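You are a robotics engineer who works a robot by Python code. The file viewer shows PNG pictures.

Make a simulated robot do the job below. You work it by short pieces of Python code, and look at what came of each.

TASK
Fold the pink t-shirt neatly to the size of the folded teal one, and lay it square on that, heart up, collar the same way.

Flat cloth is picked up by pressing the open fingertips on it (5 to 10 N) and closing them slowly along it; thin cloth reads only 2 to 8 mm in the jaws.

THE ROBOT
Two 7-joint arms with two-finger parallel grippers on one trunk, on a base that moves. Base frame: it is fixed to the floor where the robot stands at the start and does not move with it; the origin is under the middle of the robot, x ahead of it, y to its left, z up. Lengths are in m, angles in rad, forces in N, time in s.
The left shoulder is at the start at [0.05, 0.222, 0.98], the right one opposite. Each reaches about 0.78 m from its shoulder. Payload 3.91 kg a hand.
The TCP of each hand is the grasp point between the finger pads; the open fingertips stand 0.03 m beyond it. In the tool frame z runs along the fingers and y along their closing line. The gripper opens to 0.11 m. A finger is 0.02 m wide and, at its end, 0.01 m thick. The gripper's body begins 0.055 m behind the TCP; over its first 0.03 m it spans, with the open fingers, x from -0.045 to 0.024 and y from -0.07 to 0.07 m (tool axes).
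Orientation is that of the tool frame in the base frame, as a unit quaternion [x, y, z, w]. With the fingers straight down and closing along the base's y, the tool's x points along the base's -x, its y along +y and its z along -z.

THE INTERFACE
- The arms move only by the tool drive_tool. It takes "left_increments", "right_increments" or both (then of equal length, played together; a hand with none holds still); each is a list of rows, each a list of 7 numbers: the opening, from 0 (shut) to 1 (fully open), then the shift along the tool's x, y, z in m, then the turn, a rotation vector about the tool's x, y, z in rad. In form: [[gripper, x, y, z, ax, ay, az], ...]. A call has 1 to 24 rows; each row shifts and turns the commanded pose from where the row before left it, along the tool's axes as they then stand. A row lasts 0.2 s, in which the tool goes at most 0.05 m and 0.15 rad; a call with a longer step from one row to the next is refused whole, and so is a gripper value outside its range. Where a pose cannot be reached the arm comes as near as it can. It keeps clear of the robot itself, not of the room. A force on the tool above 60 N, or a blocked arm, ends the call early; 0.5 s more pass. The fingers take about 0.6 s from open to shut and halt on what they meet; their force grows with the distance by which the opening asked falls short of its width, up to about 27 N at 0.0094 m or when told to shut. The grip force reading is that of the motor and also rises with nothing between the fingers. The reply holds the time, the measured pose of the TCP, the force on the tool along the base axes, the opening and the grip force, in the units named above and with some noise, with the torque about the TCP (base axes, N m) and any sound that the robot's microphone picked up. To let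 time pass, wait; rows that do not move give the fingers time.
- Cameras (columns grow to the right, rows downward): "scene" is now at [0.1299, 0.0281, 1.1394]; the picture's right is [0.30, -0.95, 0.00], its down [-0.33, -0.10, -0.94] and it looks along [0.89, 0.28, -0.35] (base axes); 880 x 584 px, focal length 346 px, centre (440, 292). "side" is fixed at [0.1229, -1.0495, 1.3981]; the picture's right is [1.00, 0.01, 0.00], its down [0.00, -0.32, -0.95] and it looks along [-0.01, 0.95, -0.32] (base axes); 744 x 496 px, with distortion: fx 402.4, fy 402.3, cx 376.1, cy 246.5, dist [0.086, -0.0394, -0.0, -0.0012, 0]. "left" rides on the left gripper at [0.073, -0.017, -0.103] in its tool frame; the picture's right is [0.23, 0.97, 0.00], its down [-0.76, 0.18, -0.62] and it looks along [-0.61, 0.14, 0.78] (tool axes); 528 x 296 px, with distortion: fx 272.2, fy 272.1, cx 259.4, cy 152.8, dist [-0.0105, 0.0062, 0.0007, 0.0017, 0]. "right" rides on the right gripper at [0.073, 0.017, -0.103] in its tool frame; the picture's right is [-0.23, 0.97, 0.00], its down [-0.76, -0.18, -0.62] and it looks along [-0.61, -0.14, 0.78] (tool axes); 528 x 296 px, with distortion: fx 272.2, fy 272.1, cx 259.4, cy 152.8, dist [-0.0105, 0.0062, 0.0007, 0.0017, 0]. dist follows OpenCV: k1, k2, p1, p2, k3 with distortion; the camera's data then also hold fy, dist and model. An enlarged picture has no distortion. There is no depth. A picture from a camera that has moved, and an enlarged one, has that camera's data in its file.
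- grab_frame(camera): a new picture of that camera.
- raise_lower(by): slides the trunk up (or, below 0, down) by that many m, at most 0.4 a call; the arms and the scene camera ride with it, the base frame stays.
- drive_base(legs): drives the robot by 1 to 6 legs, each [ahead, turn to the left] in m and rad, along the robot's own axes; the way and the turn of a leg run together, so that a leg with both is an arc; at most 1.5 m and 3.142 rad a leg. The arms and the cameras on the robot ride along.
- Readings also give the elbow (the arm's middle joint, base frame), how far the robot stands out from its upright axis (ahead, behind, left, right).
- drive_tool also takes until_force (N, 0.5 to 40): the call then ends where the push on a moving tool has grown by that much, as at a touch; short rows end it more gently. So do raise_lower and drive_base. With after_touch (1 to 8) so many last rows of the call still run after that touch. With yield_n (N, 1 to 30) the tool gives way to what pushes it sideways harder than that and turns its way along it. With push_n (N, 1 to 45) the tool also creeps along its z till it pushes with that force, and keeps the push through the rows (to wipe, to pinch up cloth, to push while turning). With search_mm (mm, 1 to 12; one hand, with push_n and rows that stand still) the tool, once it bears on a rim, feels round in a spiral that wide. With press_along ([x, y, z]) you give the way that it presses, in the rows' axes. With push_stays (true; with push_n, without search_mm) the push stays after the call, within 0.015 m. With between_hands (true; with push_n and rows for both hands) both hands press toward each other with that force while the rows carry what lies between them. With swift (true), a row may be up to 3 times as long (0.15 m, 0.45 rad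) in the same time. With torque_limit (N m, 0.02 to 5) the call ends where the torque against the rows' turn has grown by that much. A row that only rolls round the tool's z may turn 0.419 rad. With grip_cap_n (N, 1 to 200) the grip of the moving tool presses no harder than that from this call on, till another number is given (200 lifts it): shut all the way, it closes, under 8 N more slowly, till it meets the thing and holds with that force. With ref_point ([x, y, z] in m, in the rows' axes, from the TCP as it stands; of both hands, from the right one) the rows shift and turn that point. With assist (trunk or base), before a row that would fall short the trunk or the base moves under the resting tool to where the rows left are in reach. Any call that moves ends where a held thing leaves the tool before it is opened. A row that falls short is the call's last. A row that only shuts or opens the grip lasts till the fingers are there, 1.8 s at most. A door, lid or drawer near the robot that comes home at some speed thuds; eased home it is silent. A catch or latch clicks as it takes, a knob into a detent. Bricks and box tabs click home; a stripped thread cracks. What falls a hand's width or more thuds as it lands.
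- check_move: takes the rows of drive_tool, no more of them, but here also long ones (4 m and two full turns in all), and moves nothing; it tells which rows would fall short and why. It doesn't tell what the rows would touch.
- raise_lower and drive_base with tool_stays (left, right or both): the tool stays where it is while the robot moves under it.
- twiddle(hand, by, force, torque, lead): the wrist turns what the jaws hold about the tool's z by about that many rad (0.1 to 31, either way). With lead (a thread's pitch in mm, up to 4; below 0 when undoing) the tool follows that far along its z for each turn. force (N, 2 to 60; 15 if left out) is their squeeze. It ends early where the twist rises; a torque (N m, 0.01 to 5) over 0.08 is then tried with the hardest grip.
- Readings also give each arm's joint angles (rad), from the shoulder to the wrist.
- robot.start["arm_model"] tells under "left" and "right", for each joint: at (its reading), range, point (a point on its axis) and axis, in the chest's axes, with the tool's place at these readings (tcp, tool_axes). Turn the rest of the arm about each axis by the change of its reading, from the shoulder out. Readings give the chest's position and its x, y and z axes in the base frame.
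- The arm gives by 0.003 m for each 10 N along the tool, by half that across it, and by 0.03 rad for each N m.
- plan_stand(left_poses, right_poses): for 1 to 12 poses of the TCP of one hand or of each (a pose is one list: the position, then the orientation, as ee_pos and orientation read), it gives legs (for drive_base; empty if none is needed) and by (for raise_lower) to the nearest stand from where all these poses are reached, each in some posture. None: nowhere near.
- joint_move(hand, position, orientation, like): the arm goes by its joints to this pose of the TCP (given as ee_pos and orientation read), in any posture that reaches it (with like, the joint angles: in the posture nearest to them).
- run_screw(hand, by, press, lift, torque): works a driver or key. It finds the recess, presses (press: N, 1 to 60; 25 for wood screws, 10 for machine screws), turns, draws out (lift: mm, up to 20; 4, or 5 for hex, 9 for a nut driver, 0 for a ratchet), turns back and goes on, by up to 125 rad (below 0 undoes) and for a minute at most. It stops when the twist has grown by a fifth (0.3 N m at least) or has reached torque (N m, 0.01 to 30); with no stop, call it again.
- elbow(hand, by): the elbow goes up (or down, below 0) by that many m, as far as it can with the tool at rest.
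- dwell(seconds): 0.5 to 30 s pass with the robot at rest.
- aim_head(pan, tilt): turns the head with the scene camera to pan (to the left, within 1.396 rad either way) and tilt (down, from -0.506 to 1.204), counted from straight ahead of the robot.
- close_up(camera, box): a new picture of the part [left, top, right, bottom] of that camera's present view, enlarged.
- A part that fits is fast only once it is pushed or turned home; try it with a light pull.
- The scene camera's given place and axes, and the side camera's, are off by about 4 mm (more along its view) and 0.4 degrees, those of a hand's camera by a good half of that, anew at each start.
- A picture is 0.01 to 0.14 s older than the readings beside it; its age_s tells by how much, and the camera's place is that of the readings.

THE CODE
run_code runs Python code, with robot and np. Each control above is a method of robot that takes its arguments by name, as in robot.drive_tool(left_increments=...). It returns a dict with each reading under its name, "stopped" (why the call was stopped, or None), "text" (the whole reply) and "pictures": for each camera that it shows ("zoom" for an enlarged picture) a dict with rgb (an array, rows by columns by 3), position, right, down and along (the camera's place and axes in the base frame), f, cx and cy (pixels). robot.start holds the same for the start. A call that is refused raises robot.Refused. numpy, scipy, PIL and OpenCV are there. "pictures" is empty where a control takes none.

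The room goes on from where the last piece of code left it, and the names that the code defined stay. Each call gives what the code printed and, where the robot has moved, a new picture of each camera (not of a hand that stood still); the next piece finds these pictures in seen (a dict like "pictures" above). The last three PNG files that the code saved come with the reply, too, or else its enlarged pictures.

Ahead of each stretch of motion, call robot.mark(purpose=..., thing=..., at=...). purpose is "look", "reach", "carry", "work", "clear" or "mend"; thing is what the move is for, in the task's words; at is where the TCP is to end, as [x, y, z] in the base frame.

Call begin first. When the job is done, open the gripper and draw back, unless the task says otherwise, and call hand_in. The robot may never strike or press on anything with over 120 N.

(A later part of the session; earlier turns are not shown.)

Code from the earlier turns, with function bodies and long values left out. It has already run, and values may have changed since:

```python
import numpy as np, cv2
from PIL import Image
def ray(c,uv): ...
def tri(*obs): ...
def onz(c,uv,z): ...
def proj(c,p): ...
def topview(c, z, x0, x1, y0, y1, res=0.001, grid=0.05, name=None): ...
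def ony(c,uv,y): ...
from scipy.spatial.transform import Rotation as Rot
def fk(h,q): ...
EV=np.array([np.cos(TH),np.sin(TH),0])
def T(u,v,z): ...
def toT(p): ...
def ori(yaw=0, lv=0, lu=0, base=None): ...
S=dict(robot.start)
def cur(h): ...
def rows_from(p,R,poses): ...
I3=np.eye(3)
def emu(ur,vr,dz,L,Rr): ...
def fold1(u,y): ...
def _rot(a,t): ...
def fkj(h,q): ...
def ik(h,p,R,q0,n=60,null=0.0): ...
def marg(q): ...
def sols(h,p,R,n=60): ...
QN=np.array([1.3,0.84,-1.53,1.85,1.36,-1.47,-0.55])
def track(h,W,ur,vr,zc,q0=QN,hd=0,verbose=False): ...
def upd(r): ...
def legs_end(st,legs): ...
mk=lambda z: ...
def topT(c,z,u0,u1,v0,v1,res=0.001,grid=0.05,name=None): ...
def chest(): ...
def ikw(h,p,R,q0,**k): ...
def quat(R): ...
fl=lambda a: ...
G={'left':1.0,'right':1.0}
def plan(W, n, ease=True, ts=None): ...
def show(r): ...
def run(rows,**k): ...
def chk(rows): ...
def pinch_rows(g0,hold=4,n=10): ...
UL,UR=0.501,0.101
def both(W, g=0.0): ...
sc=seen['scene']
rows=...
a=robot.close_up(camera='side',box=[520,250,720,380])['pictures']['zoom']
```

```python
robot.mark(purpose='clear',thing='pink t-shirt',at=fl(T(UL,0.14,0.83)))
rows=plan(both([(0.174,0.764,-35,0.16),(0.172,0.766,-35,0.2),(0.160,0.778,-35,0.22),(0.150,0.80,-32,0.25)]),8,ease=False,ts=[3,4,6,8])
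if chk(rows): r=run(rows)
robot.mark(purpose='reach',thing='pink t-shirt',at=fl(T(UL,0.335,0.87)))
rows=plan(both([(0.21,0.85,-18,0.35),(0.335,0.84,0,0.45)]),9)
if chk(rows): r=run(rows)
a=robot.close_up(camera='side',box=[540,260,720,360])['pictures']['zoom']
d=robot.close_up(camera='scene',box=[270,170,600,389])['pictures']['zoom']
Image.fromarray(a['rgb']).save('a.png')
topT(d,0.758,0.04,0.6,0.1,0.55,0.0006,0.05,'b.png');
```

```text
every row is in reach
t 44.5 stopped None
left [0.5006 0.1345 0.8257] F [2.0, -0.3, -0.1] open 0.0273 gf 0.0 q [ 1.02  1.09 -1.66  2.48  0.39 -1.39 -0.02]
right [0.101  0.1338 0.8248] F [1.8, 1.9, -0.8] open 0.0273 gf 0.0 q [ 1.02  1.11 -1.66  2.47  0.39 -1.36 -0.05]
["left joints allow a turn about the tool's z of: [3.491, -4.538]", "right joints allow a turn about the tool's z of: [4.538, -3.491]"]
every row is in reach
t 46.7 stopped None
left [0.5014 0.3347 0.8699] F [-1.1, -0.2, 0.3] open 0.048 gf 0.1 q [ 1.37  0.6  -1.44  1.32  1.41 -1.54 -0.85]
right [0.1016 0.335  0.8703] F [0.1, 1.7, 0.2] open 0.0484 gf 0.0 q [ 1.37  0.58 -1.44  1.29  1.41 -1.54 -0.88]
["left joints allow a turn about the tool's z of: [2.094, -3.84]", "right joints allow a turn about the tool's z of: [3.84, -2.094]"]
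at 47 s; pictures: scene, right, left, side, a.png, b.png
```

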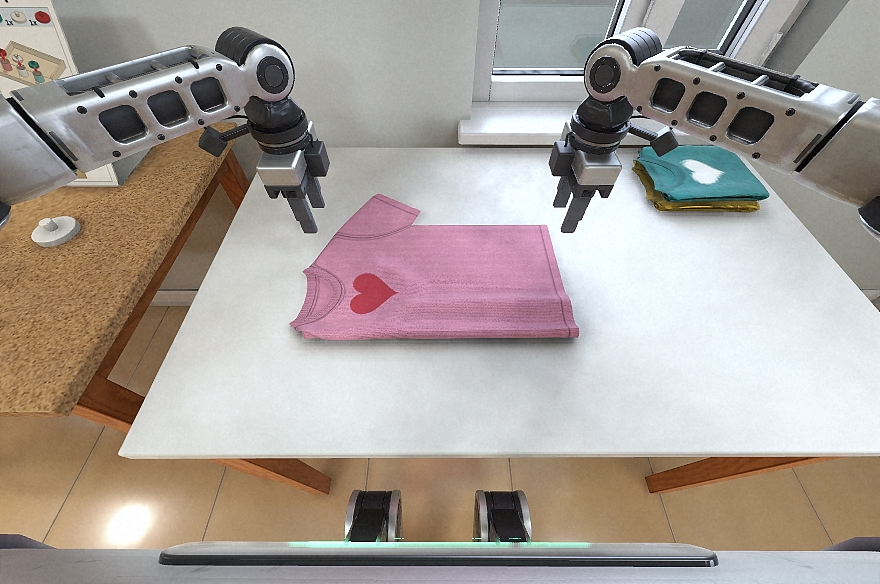

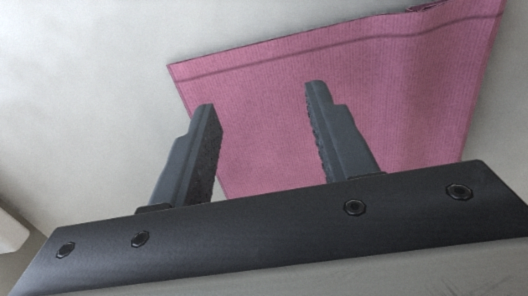

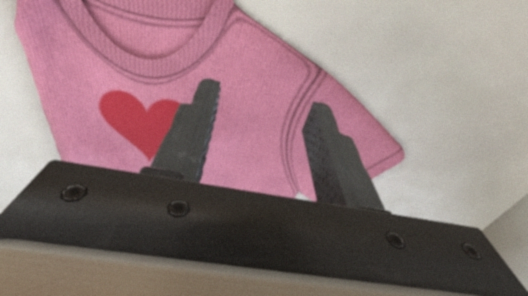

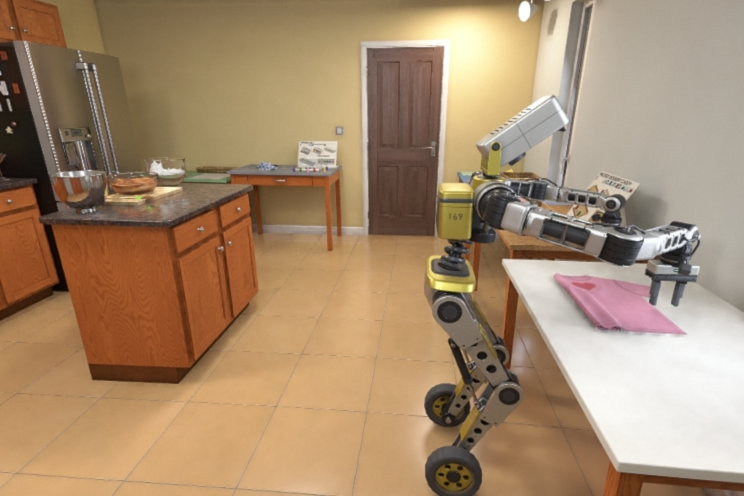

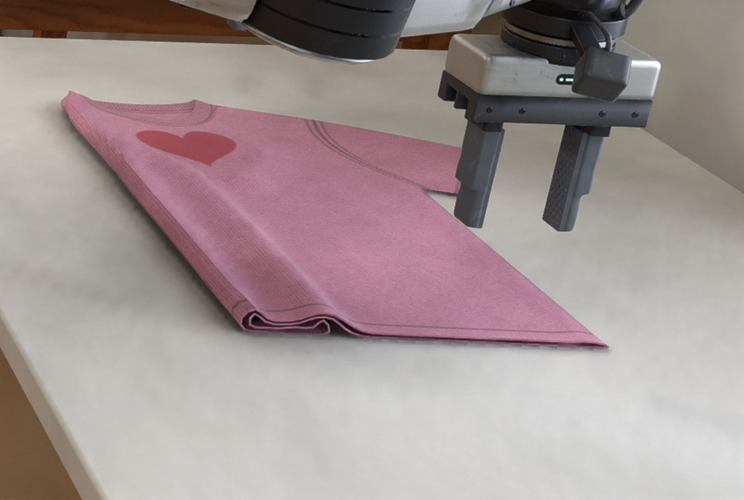

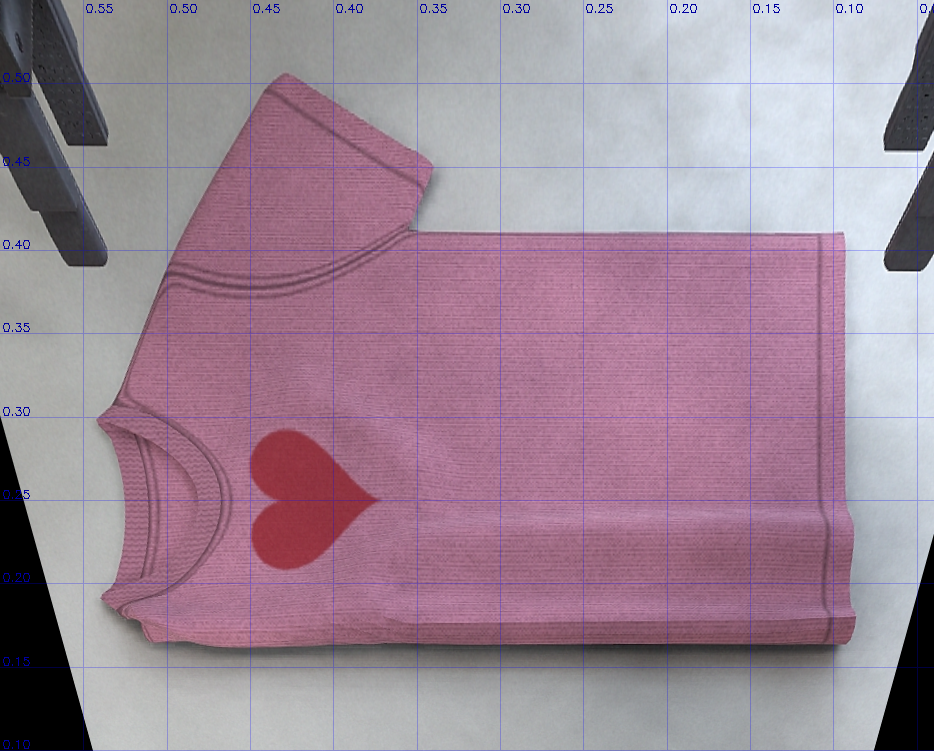

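```python
robot.mark(purpose='reach',thing='pink t-shirt',at=fl(T(UL,0.339,0.79)))
r=upd(robot.drive_base(legs=[[0.06,0.01]],tool_stays='both'));show(r);print(r['robot x, y, heading'],toT(r['chest position']))
L=robot.grab_frame(camera='left')['pictures']['left'];Rr=robot.grab_frame(camera='right')['pictures']['right']
a=topT(L,0.755,0.38,0.58,0.14,0.52,0.0005,0.02)
b=topT(Rr,0.755,0.04,0.22,0.14,0.52,0.0005,0.02)
Image.fromarray(np.hstack([a,b])).save('a.png')
```

```text
t 48.8 stopped None
left [0.5019 0.3346 0.8698] F [0.4, 0.6, -0.9] open 0.048 gf 0.1 q [ 1.33  0.73 -1.44  1.63  1.39 -1.55 -0.68]
right [0.1016 0.3356 0.8702] F [0.8, 1.8, 1.1] open 0.0484 gf 0.0 q [ 1.33  0.76 -1.43  1.64  1.39 -1.55 -0.7 ]
[0.5098, 0.3145, -0.095] [ 0.3055 -0.1405  1.1207]
at 49 s; pictures: scene, side, a.png
```

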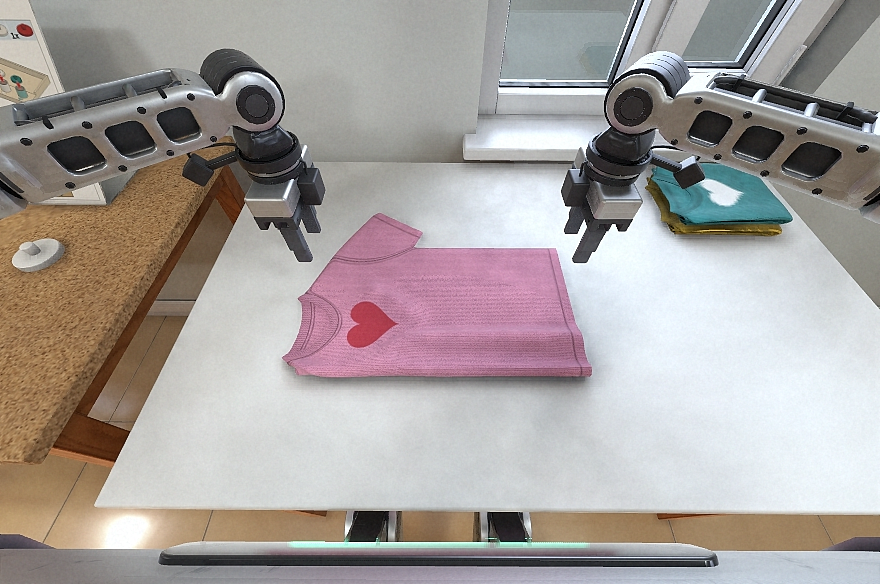

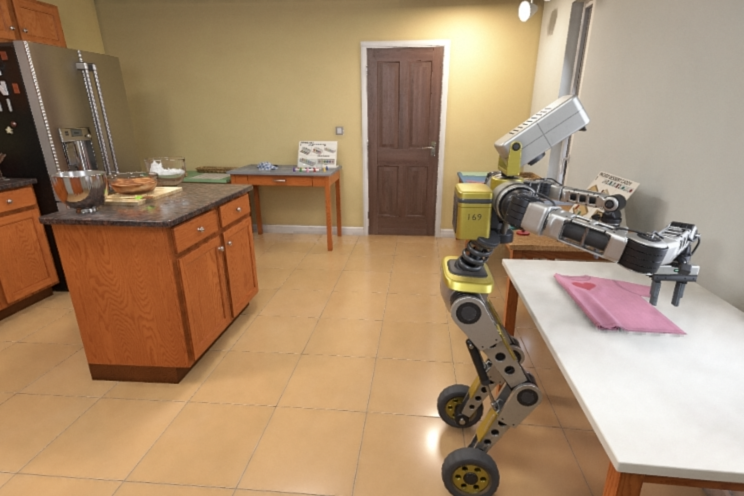

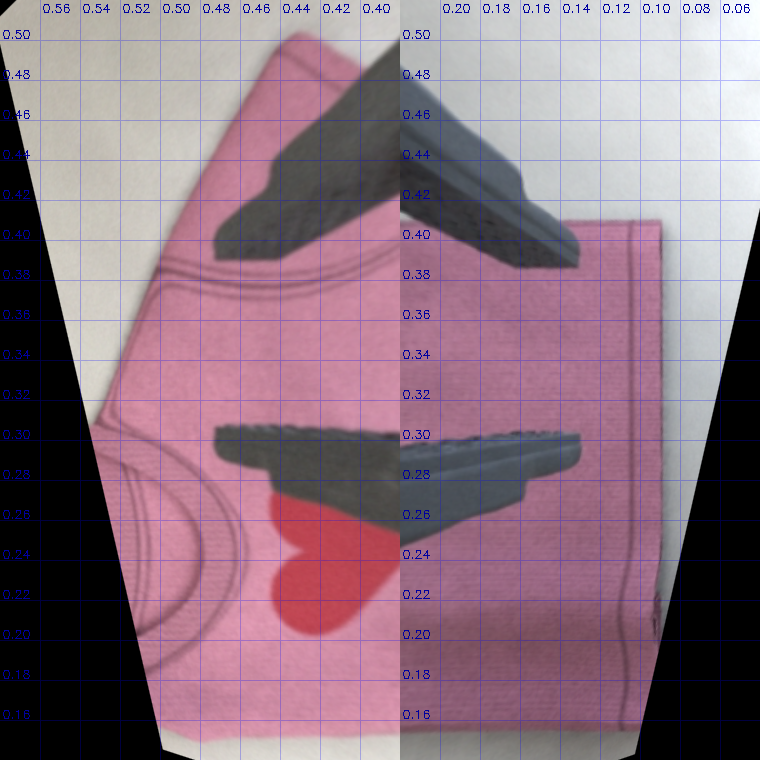

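```python
UL,UR=0.499,0.103
robot.mark(purpose='reach',thing='pink t-shirt',at=fl(T(UL,0.3365,0.783)))
rows=plan(both([(0.3365,0.7545,0)],0.46),7)
r=run(rows)
robot.mark(purpose='work',thing='pink t-shirt',at=fl(T(UL,0.315,0.782)))
def pinch_shift(h,g0,shift,hold=5,n=12):
    p,R=cur(h);d=R.T@shift/n;d[2]=0
    return [[g0,0,0,0,0,0,0]]*hold+[[float(g)]+fl(d)+[0,0,0] for g in np.linspace(g0,0.03,n+1)[1:]]+[[0,0,0,0,0,0,0]]*2
r=run({h+'_increments':pinch_shift(h,0.46,-0.021*EV) for h in G},push_n=7)
a=robot.close_up(camera='right',box=[170,40,370,152])['pictures']['zoom']
b=robot.close_up(camera='left',box=[170,40,370,152])['pictures']['zoom']
a=robot.close_up(camera='side',box=[570,280,700,350])['pictures']['zoom']
```

```text
t 50.9 stopped None
left [0.4991 0.3364 0.7843] F [-0.7, -0.9, 0.4] open 0.048 gf 0.2 q [ 1.18  0.68 -1.49  1.52  1.28 -1.4  -0.72]
right [0.1029 0.3363 0.7845] F [1.2, 0.9, 1.2] open 0.0502 gf 0.1 q [ 1.18  0.7  -1.48  1.53  1.27 -1.39 -0.73]
["left joints allow a turn about the tool's z of: [2.269, -3.84]", "right joints allow a turn about the tool's z of: [3.84, -2.269]"]
t 55.4 stopped None
left [0.4989 0.3178 0.7823] F [2.5, 0.4, 6.5] open 0.0047 gf 17.8 q [ 1.16  0.72 -1.49  1.61  1.26 -1.39 -0.67]
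right [0.1029 0.3174 0.7829] F [4.0, 3.4, 7.4] open 0.0037 gf 26.8 q [ 1.16  0.75 -1.48  1.62  1.25 -1.39 -0.68]
["left joints allow a turn about the tool's z of: [2.269, -4.189]", "right joints allow a turn about the tool's z of: [4.189, -2.269]"]
at 55 s; pictures: scene, right, left, side, 054_zoom.png, 055_zoom.png, 056_zoom.png
```

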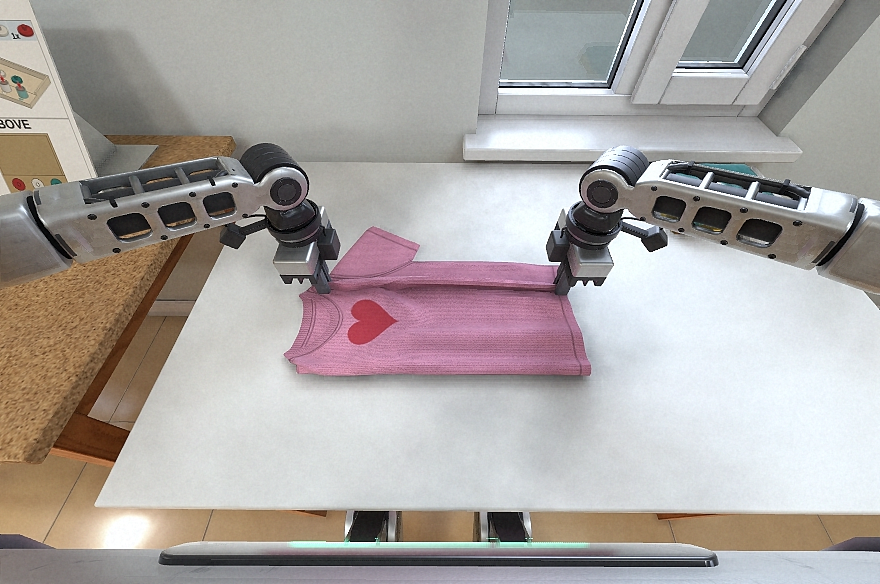

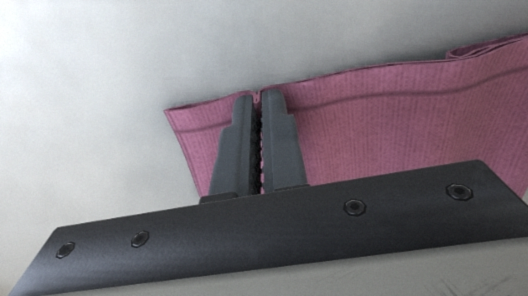

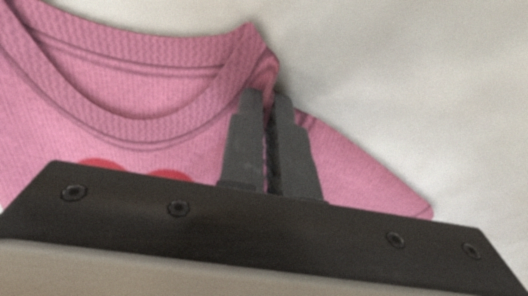

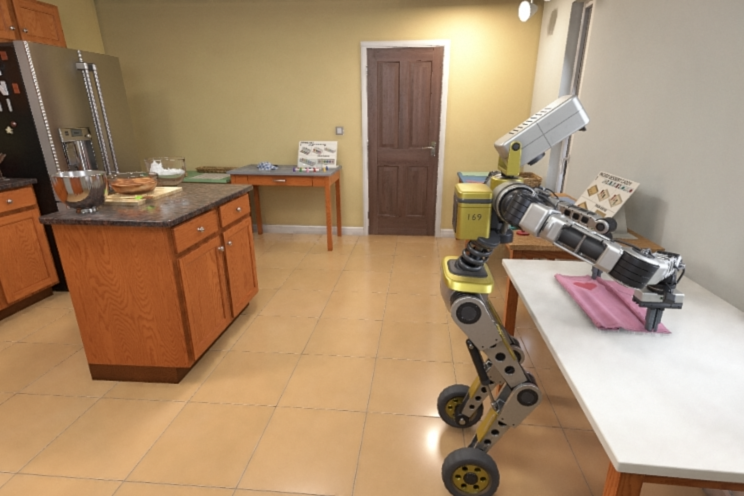

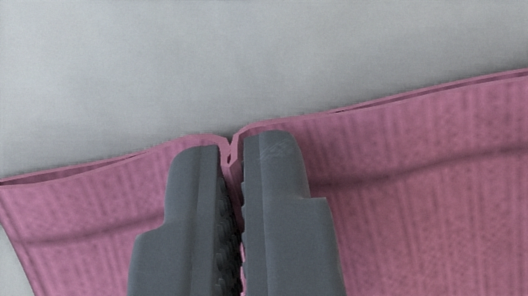

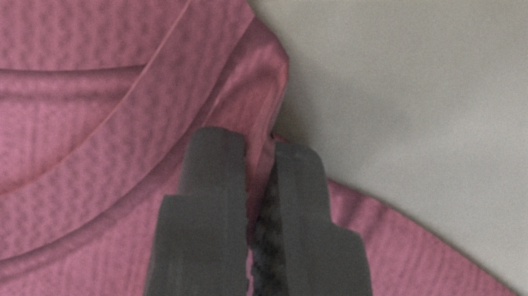

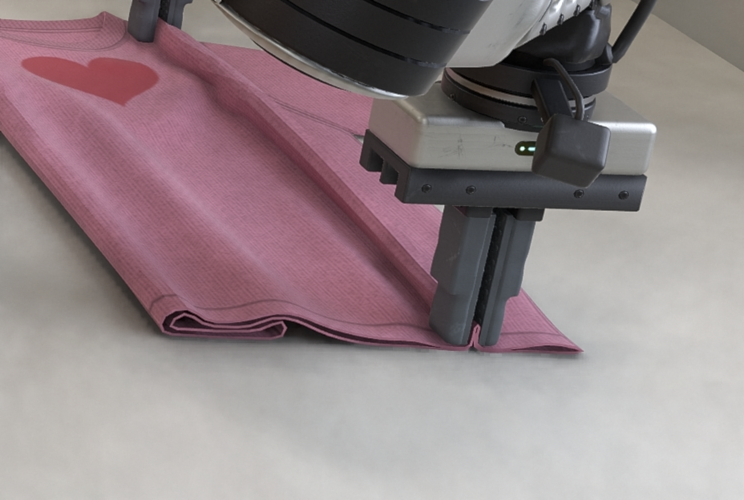

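```python
UL,UR=0.500,0.1015
robot.mark(purpose='work',thing='pink t-shirt',at=fl(T(UL,0.186,0.945)))
rows=plan(both([(0.315,0.775,0),(0.297,0.83,5),(0.264,0.874,10),(0.22,0.903,13),(0.178,0.915,15)]),16)
if chk(rows): r=run(rows)
a=robot.close_up(camera='side',box=[520,230,700,350])['pictures']['zoom']
b=robot.close_up(camera='right',box=[130,0,400,152])['pictures']['zoom']
b2=robot.close_up(camera='left',box=[130,0,400,152])['pictures']['zoom']
```

```text
every row is in reach
t 59.1 stopped None
left [0.499  0.1847 0.9396] F [0.4, 0.2, -0.9] open 0.0047 gf 17.5 q [ 1.36  0.92 -1.31  2.1   1.75 -1.82 -0.36]
right [0.1017 0.1851 0.9405] F [2.4, 0.9, 0.4] open 0.0037 gf 27.3 q [ 1.36  0.95 -1.31  2.1   1.76 -1.82 -0.39]
["left joints allow a turn about the tool's z of: [2.618, -3.316]", "right joints allow a turn about the tool's z of: [3.316, -2.618]"]
at 59 s; pictures: scene, right, left, side, 060_zoom.png, 061_zoom.png, 062_zoom.png
```

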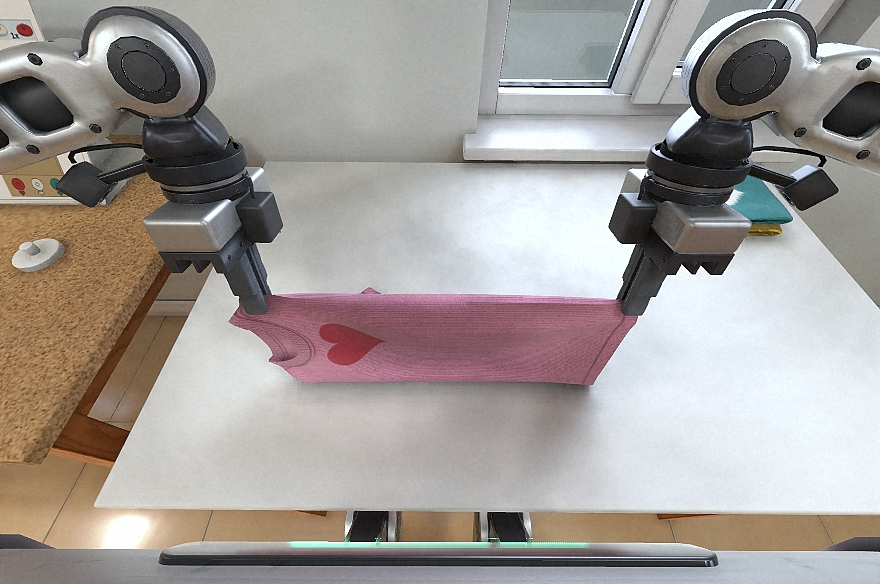

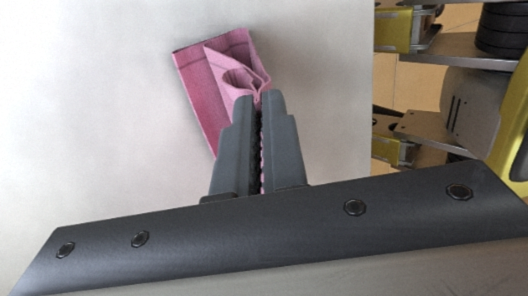

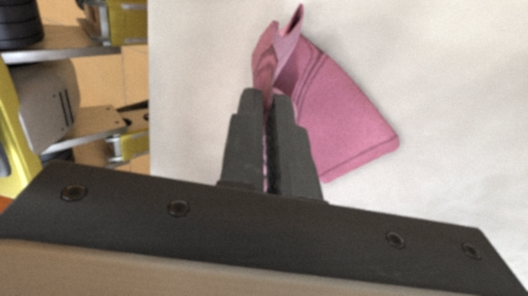

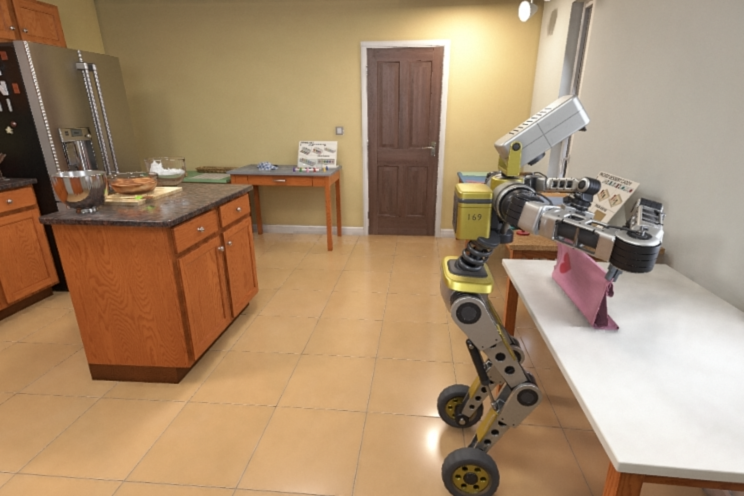

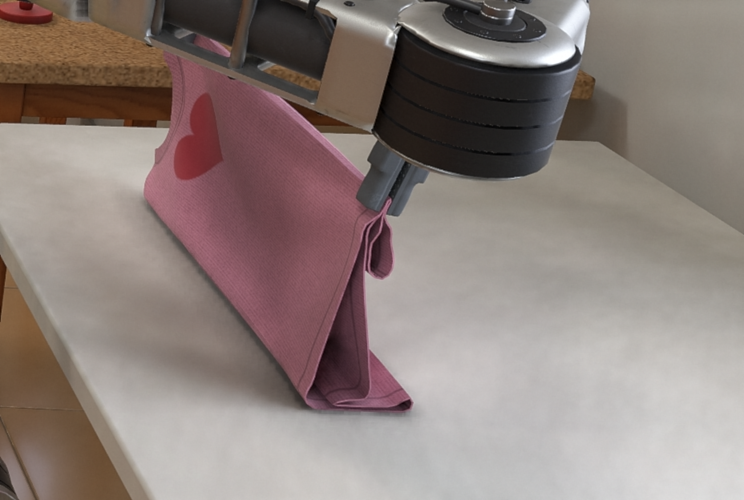

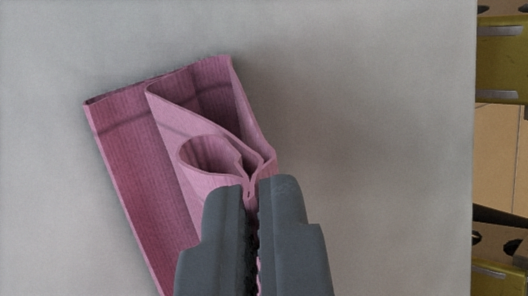

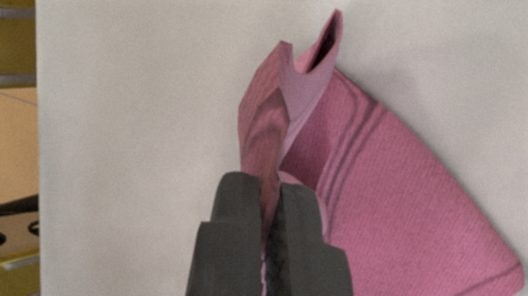

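```python
robot.mark(purpose='work',thing='pink t-shirt',at=fl(T(UL,0.34,0.787)))
rows=plan(both([(0.179,0.903,17),(0.201,0.886,22),(0.237,0.855,28),(0.277,0.820,33)]),13)
if chk(rows): r=run(rows)
a=robot.close_up(camera='side',box=[570,265,700,350])['pictures']['zoom']
b=robot.close_up(camera='right',box=[150,20,390,155])['pictures']['zoom']
b2=robot.close_up(camera='left',box=[130,0,400,152])['pictures']['zoom']
```

```text
every row is in reach
t 62.4 stopped None
left [0.5002 0.2938 0.8459] F [-0.1, -0.1, 0.8] open 0.0047 gf 17.2 q [ 1.3   0.55 -1.5   1.23  1.74 -1.87 -0.85]
right [0.1022 0.2935 0.8455] F [1.1, 1.6, -0.6] open 0.0037 gf 27.1 q [ 1.3   0.57 -1.5   1.24  1.74 -1.87 -0.87]
["left joints allow a turn about the tool's z of: [2.094, -3.84]", "right joints allow a turn about the tool's z of: [3.84, -2.094]"]
at 63 s; pictures: scene, right, left, side, 066_zoom.png, 067_zoom.png, 068_zoom.png
```

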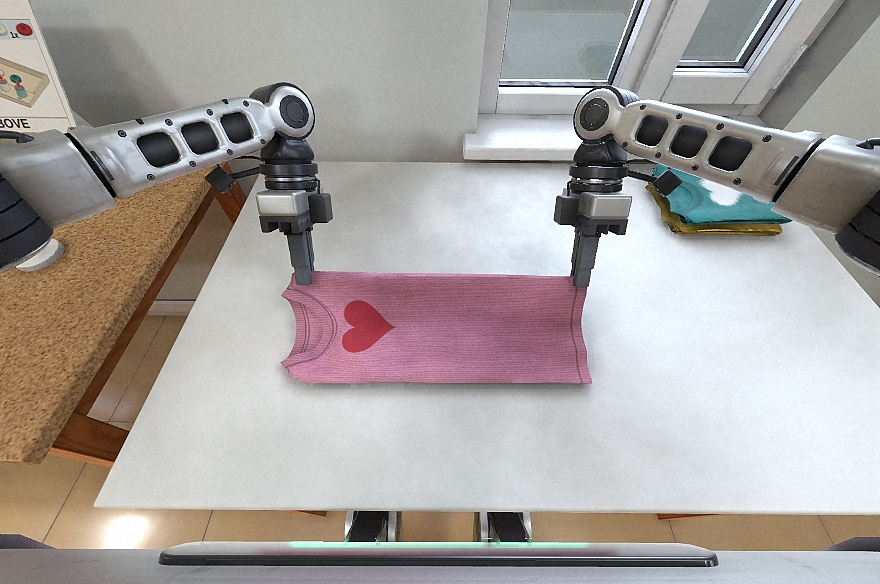

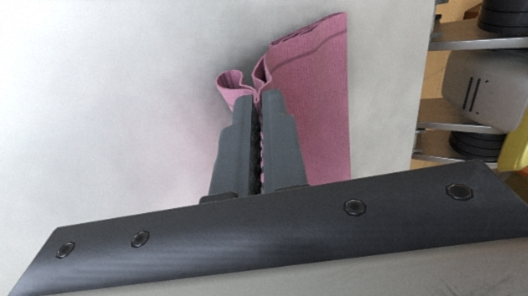

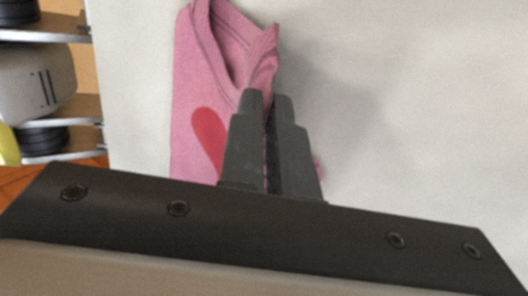

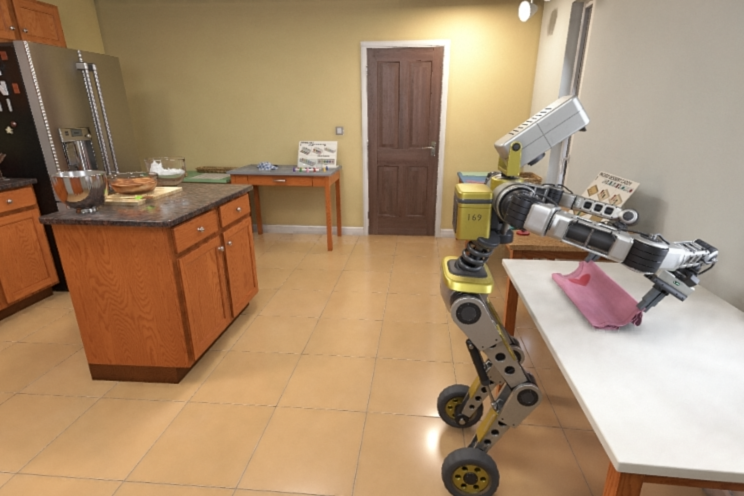

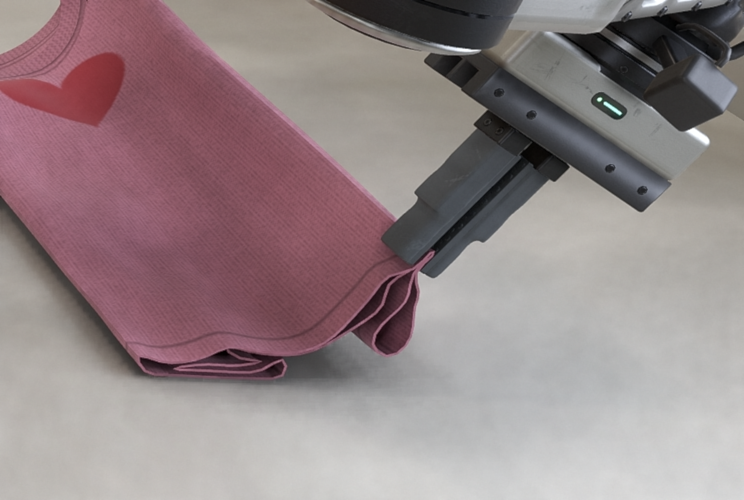

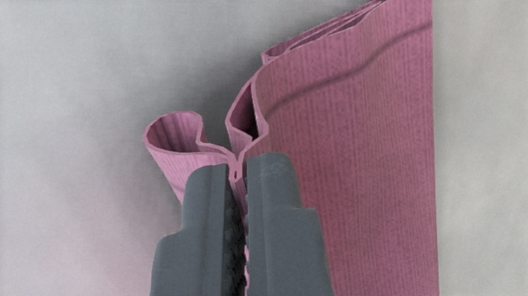

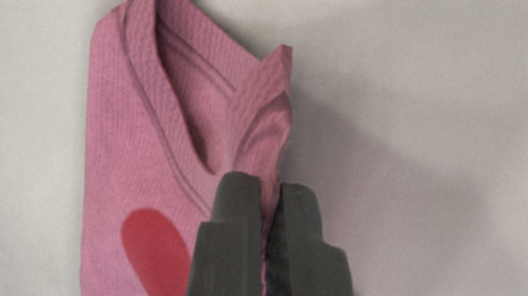

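```python
print(S['time_s'], G, UL, UR)
for k,(s1,s2) in {'flap':((385,354),(178,113)),'flap1 tip':((285,368),(264,53))}.items():
    p,e=tri((a,s1),(b,s2));print(k,toT(p),np.round(e,4))
p,e=tri((a,(138,362)),(seen['scene'],(591,383)));print('near edge hem',toT(p),e)
print('near edge collar',toT(onz(seen['scene'],(310,382),0.758)))
print(toT(S['left_ee_pos']),toT(S['right_ee_pos']))
```

```text
62.4 {'left': 0.0, 'right': 0.0} 0.5 0.1015
flap [0.0906 0.2708 0.7787] [0.0006 0.0006]
flap1 tip [0.0919 0.2267 0.7647] [0.0022 0.0022]
near edge hem [0.096  0.1523 0.7635] [np.float64(0.001041875489148697), np.float64(0.0010418754891485182)]
near edge collar [0.4894 0.1537 0.758 ]
[0.5002 0.2938 0.8459] [0.1022 0.2935 0.8455]
at 63 s; pictures: none, as the robot has not moved
```

```python
robot.mark(purpose='work',thing='pink t-shirt',at=fl(T(UL,0.343,0.787)))
rows=plan(both([(0.284,0.797,35),(0.301,0.786,35),(0.319,0.771,35),(0.326,0.763,35)]),10)
if chk(rows): r=run(rows)
a=robot.close_up(camera='side',box=[570,265,700,350])['pictures']['zoom']
b=robot.close_up(camera='right',box=[150,20,390,155])['pictures']['zoom']
b2=robot.close_up(camera='left',box=[130,0,400,152])['pictures']['zoom']
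```

```text
every row is in reach
t 65.0 stopped None
left [0.5    0.3423 0.7867] F [-0.3, -0.4, 1.5] open 0.0047 gf 17.2 q [ 1.25  0.25 -1.54  0.6   1.65 -1.86 -1.2 ]
right [0.1018 0.3429 0.7873] F [-1.3, 2.5, 0.5] open 0.0037 gf 27.1 q [ 1.25  0.27 -1.55  0.61  1.65 -1.86 -1.22]
["left joints allow a turn about the tool's z of: [1.745, -4.189]", "right joints allow a turn about the tool's z of: [4.189, -1.745]"]
at 65 s; pictures: scene, right, left, side, 072_zoom.png, 073_zoom.png, 074_zoom.png
```

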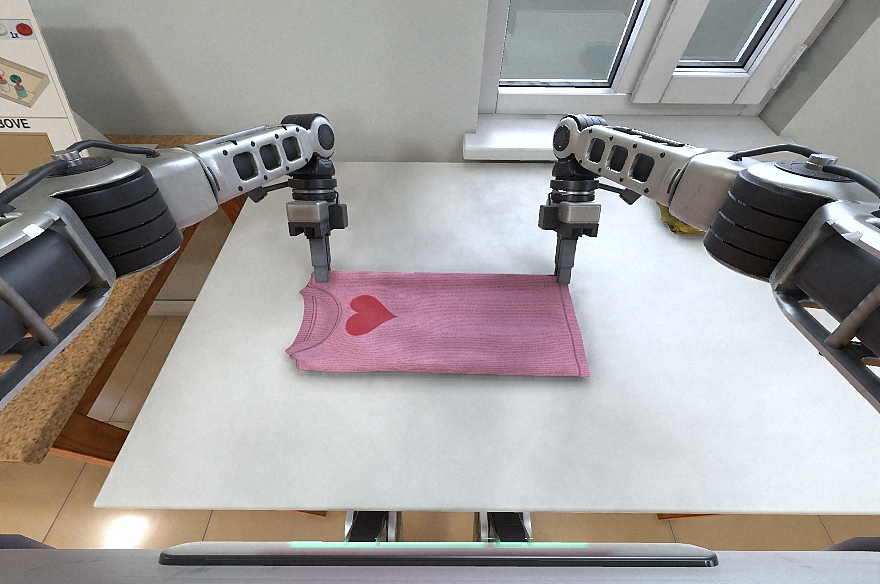

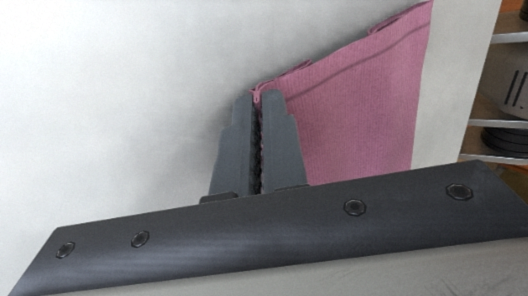

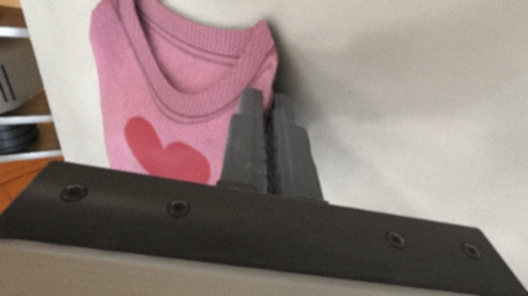

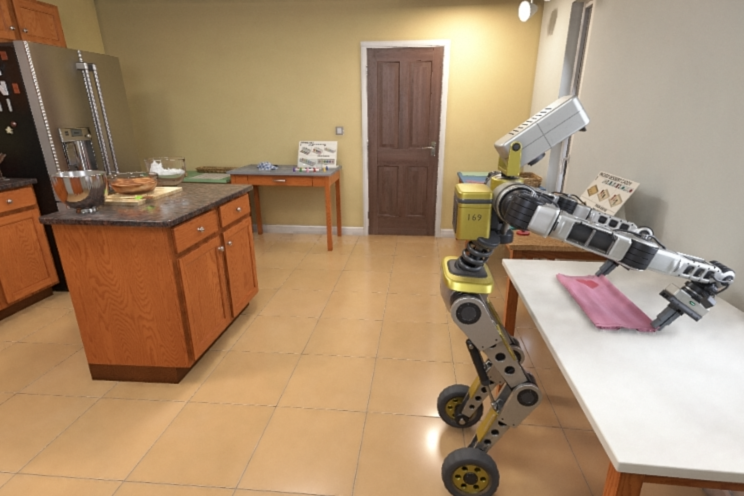

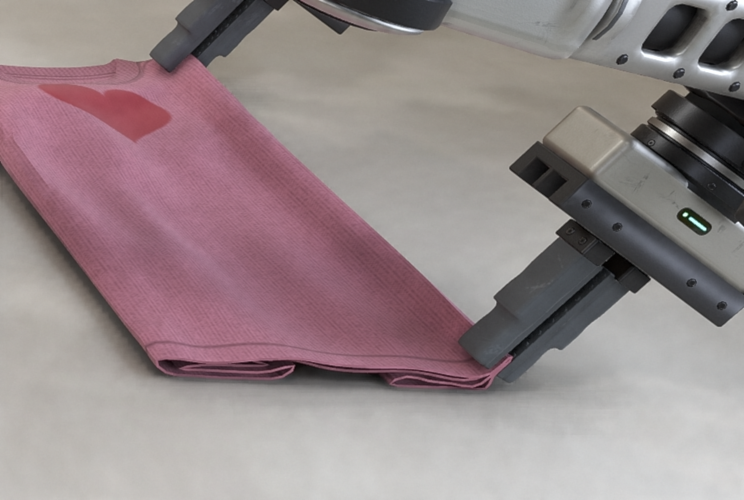

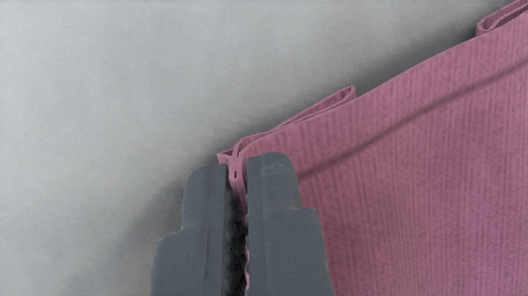

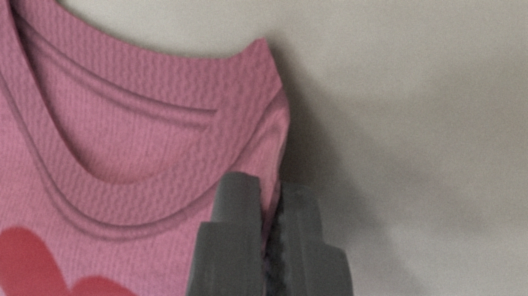

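```python
robot.mark(purpose='clear',thing='pink t-shirt',at=fl(T(UL,0.355,0.85)))
rows=plan(both([(0.327,0.765,35,0.16),(0.329,0.767,35,0.2),(0.340,0.780,32,0.22),(0.347,0.82,15,0.3)]),9,ease=False,ts=[3,4,6,9])
if chk(rows): r=run(rows)
a=robot.close_up(camera='side',box=[550,265,690,350])['pictures']['zoom']
d=robot.close_up(camera='scene',box=[270,210,610,410])['pictures']['zoom']
Image.fromarray(a['rgb']).save('a.png')
topT(d,0.762,0.04,0.6,0.1,0.42,0.0006,0.05,'b.png');
```

```text
every row is in reach
t 67.8 stopped None
left [0.4999 0.355  0.8492] F [0.4, 0.8, -0.9] open 0.0335 gf 0.0 q [ 1.38  0.54 -1.54  1.22  1.6  -1.66 -0.9 ]
right [0.1014 0.3552 0.8487] F [1.0, 1.0, -1.3] open 0.0329 gf 0.1 q [ 1.37  0.56 -1.53  1.22  1.59 -1.66 -0.91]
["left joints allow a turn about the tool's z of: [2.094, -3.84]", "right joints allow a turn about the tool's z of: [3.84, -2.094]"]
at 68 s; pictures: scene, right, left, side, a.png, b.png
```

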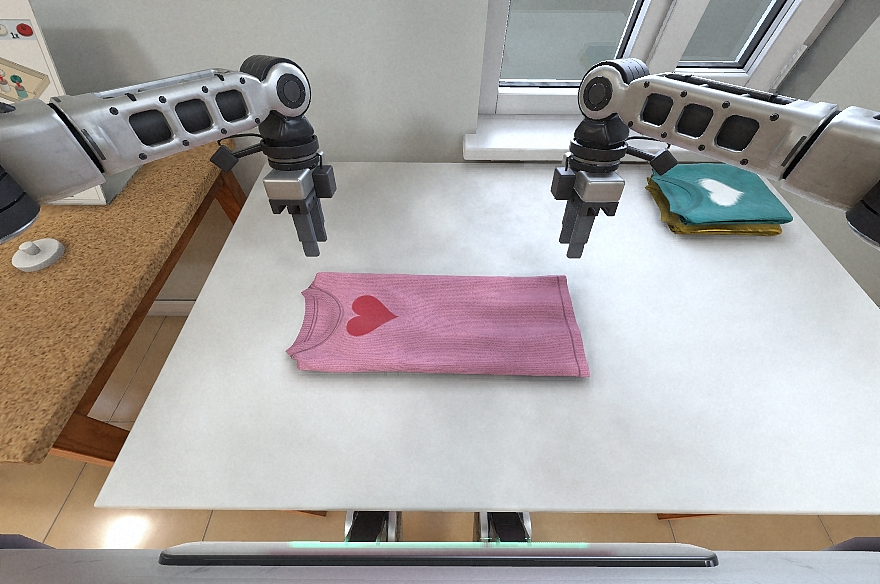

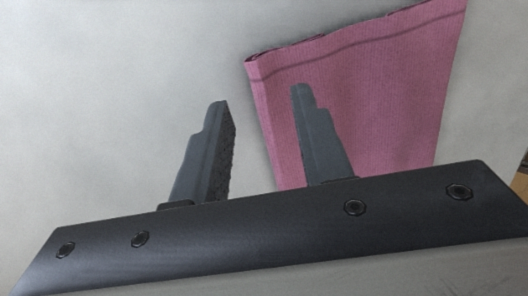

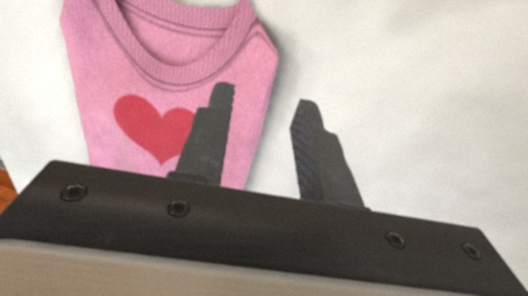

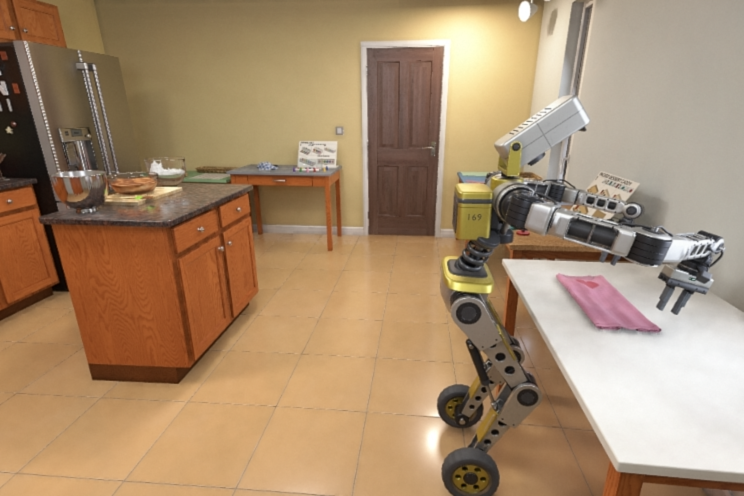

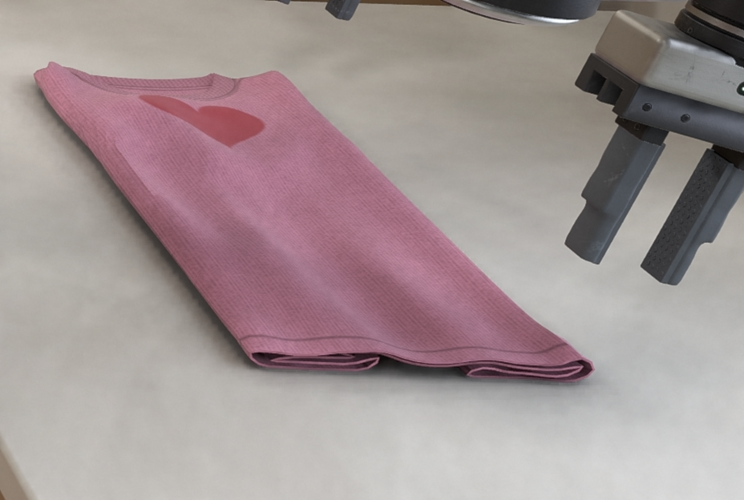

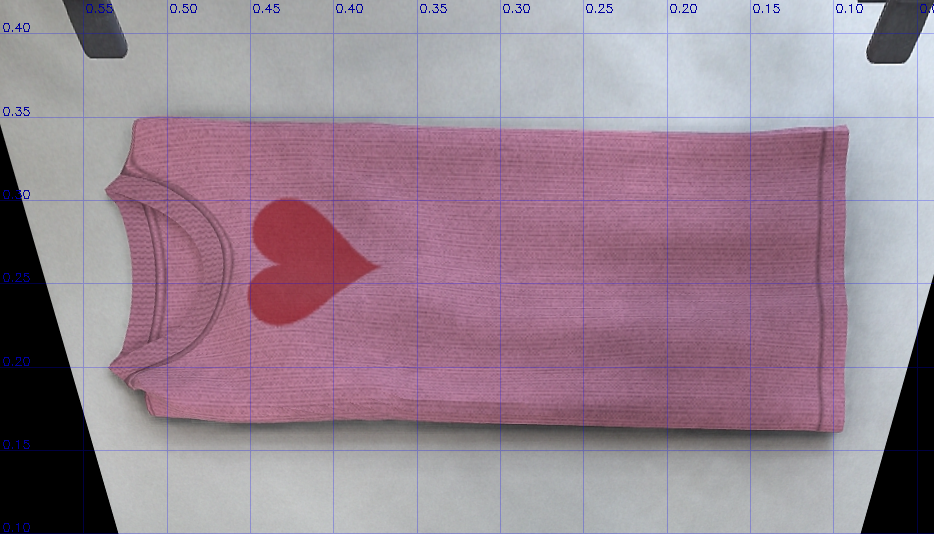

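```python
def tcp_from_tip(u,v,z,R): return np.array([v,u,z])-0.03*R[:,2]
LAY=[(-0.135,1.025,-15),(-0.14,1.0,-20),(-0.24,0.905,-30),(-0.335,0.812,-35),(-0.36,0.86,-30)]
def evalstand(ur,vr,hd,zc,vtL=-16,verbose=False):
    Rb=Rot.from_euler('z',-hd,degrees=True).as_matrix();out={}
    for h,v,vt in(('left',0.467,vtL),('right',0.605,0)):
        q=QN.copy();res=[]
        for i,(u,z,lu) in enumerate(LAY):
            R=ori(0,vt,lu,I3);p=tcp_from_tip(u,v,z,R)
            for k in range(8 if i==0 else 3): q,e,pts=ik(h,Rb@(p-[vr,ur,zc]),Rb@R,q,null=0.15)
            el=Rb.T@pts[3]+[vr,ur,zc];res.append((e,marg(q).min(),el[0],el[1],el[2],q[3]))
            if verbose: print(h,np.round(q,2),'e %.3f'%e,'elbow u,v,z',np.round([el[1],el[0],el[2]],2))
        out[h]=np.array(res)
    return out
def legclear(ur,vr,hd):
    f=np.array([np.sin(np.radians(hd)),np.cos(np.radians(hd))]);l=np.array([f[1],-f[0]])
    best=9
    for cu in(-0.39,-0.341):
        for cv in(0.03,0.08):
            d=np.array([cu-ur,cv-vr]);x,y=d@f,d@l
            for (x1,y1) in((0.17,0.17),(0.11,0.26)): best=min(best,np.hypot(max(x-x1,0),max(abs(y)-y1,0)))
    return best
for hd in(45,55,65,75):
  for ur,vr in((-0.62,0.12),(-0.66,0.15),(-0.62,0.2),(-0.68,0.2),(-0.66,0.26),(-0.72,0.26)):
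    o=evalstand(ur,vr,hd,1.2)
    print(hd,ur,vr,'errL %.3f errR %.3f'%(o['left'][:,0].max(),o['right'][:,0].max()),'marg %.2f %.2f'%(o['left'][:,1].min(),o['right'][:,1].min()),'R elbow v',np.round(o['right'][:,2],2),'leg %.3f'%legclear(ur,vr,hd))
```

```text
45 -0.62 0.12 errL 0.000 errR 0.043 marg 0.36 0.28 R elbow v [0.48 0.48 0.58 0.58 0.59] leg 0.000
45 -0.66 0.15 errL 0.000 errR 0.068 marg 0.37 0.22 R elbow v [0.49 0.5  0.59 0.61 0.62] leg 0.016
45 -0.62 0.2 errL 0.000 errR 0.005 marg 0.29 0.08 R elbow v [0.51 0.57 0.65 0.65 0.66] leg 0.000
45 -0.68 0.2 errL 0.000 errR 1.449 marg 0.33 0.03 R elbow v [0.49 0.49 0.35 0.34 0.34] leg 0.032
45 -0.66 0.26 errL 0.000 errR 0.070 marg 0.22 0.03 R elbow v [0.58 0.55 0.69 0.69 0.7 ] leg 0.058
45 -0.72 0.26 errL 0.000 errR 1.492 marg 0.32 0.03 R elbow v [0.55 0.55 0.43 0.41 0.41] leg 0.101
55 -0.62 0.12 errL 0.000 errR 0.000 marg 0.19 0.29 R elbow v [0.49 0.54 0.61 0.6  0.61] leg 0.000
55 -0.66 0.15 errL 0.000 errR 0.022 marg 0.35 0.03 R elbow v [0.47 0.51 0.62 0.63 0.64] leg 0.042
55 -0.62 0.2 errL 0.000 errR 0.000 marg 0.31 0.47 R elbow v [0.6  0.63 0.68 0.68 0.68] leg 0.010
55 -0.68 0.2 errL 0.000 errR 0.022 marg 0.38 0.05 R elbow v [0.5  0.53 0.66 0.67 0.68] leg 0.055
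55 -0.66 0.26 errL 0.000 errR 0.000 marg 0.28 0.31 R elbow v [0.6  0.64 0.72 0.72 0.72] leg 0.043
55 -0.72 0.26 errL 0.000 errR 1.370 marg 0.38 0.03 R elbow v [0.52 0.53 0.4  0.4  0.4 ] leg 0.096
65 -0.62 0.12 errL 0.004 errR 0.000 marg 0.03 0.55 R elbow v [0.57 0.59 0.63 0.63 0.63] leg 0.009
65 -0.66 0.15 errL 0.000 errR 0.000 marg 0.18 0.56 R elbow v [0.56 0.59 0.65 0.65 0.66] leg 0.046
65 -0.62 0.2 errL 0.000 errR 0.000 marg 0.24 0.34 R elbow v [0.65 0.67 0.71 0.7  0.71] leg 0.027
65 -0.68 0.2 errL 0.000 errR 0.000 marg 0.36 0.51 R elbow v [0.58 0.62 0.69 0.69 0.7 ] leg 0.074
65 -0.66 0.26 errL 0.000 errR 0.000 marg 0.34 0.34 R elbow v [0.66 0.69 0.75 0.74 0.75] leg 0.061
65 -0.72 0.26 errL 0.000 errR 1.353 marg 0.44 0.03 R elbow v [0.54 0.39 0.39 0.39 0.39] leg 0.121
75 -0.62 0.12 errL 0.141 errR 0.000 marg 0.03 0.46 R elbow v [0.6  0.62 0.64 0.64 0.63] leg 0.029
75 -0.66 0.15 errL 0.085 errR 0.000 marg 0.03 0.46 R elbow v [0.61 0.62 0.67 0.67 0.67] leg 0.062
75 -0.62 0.2 errL 0.000 errR 0.000 marg 0.12 0.23 R elbow v [0.68 0.69 0.72 0.72 0.72] leg 0.022
75 -0.68 0.2 errL 0.000 errR 0.000 marg 0.20 0.38 R elbow v [0.64 0.66 0.71 0.71 0.72] leg 0.082
75 -0.66 0.26 errL 0.000 errR 0.000 marg 0.35 0.21 R elbow v [0.7  0.72 0.76 0.77 0.77] leg 0.086
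75 -0.72 0.26 errL 0.000 errR 0.000 marg 0.39 0.39 R elbow v [0.64 0.67 0.74 0.75 0.76] leg 0.136
at 68 s; pictures: none, as the robot has not moved
```

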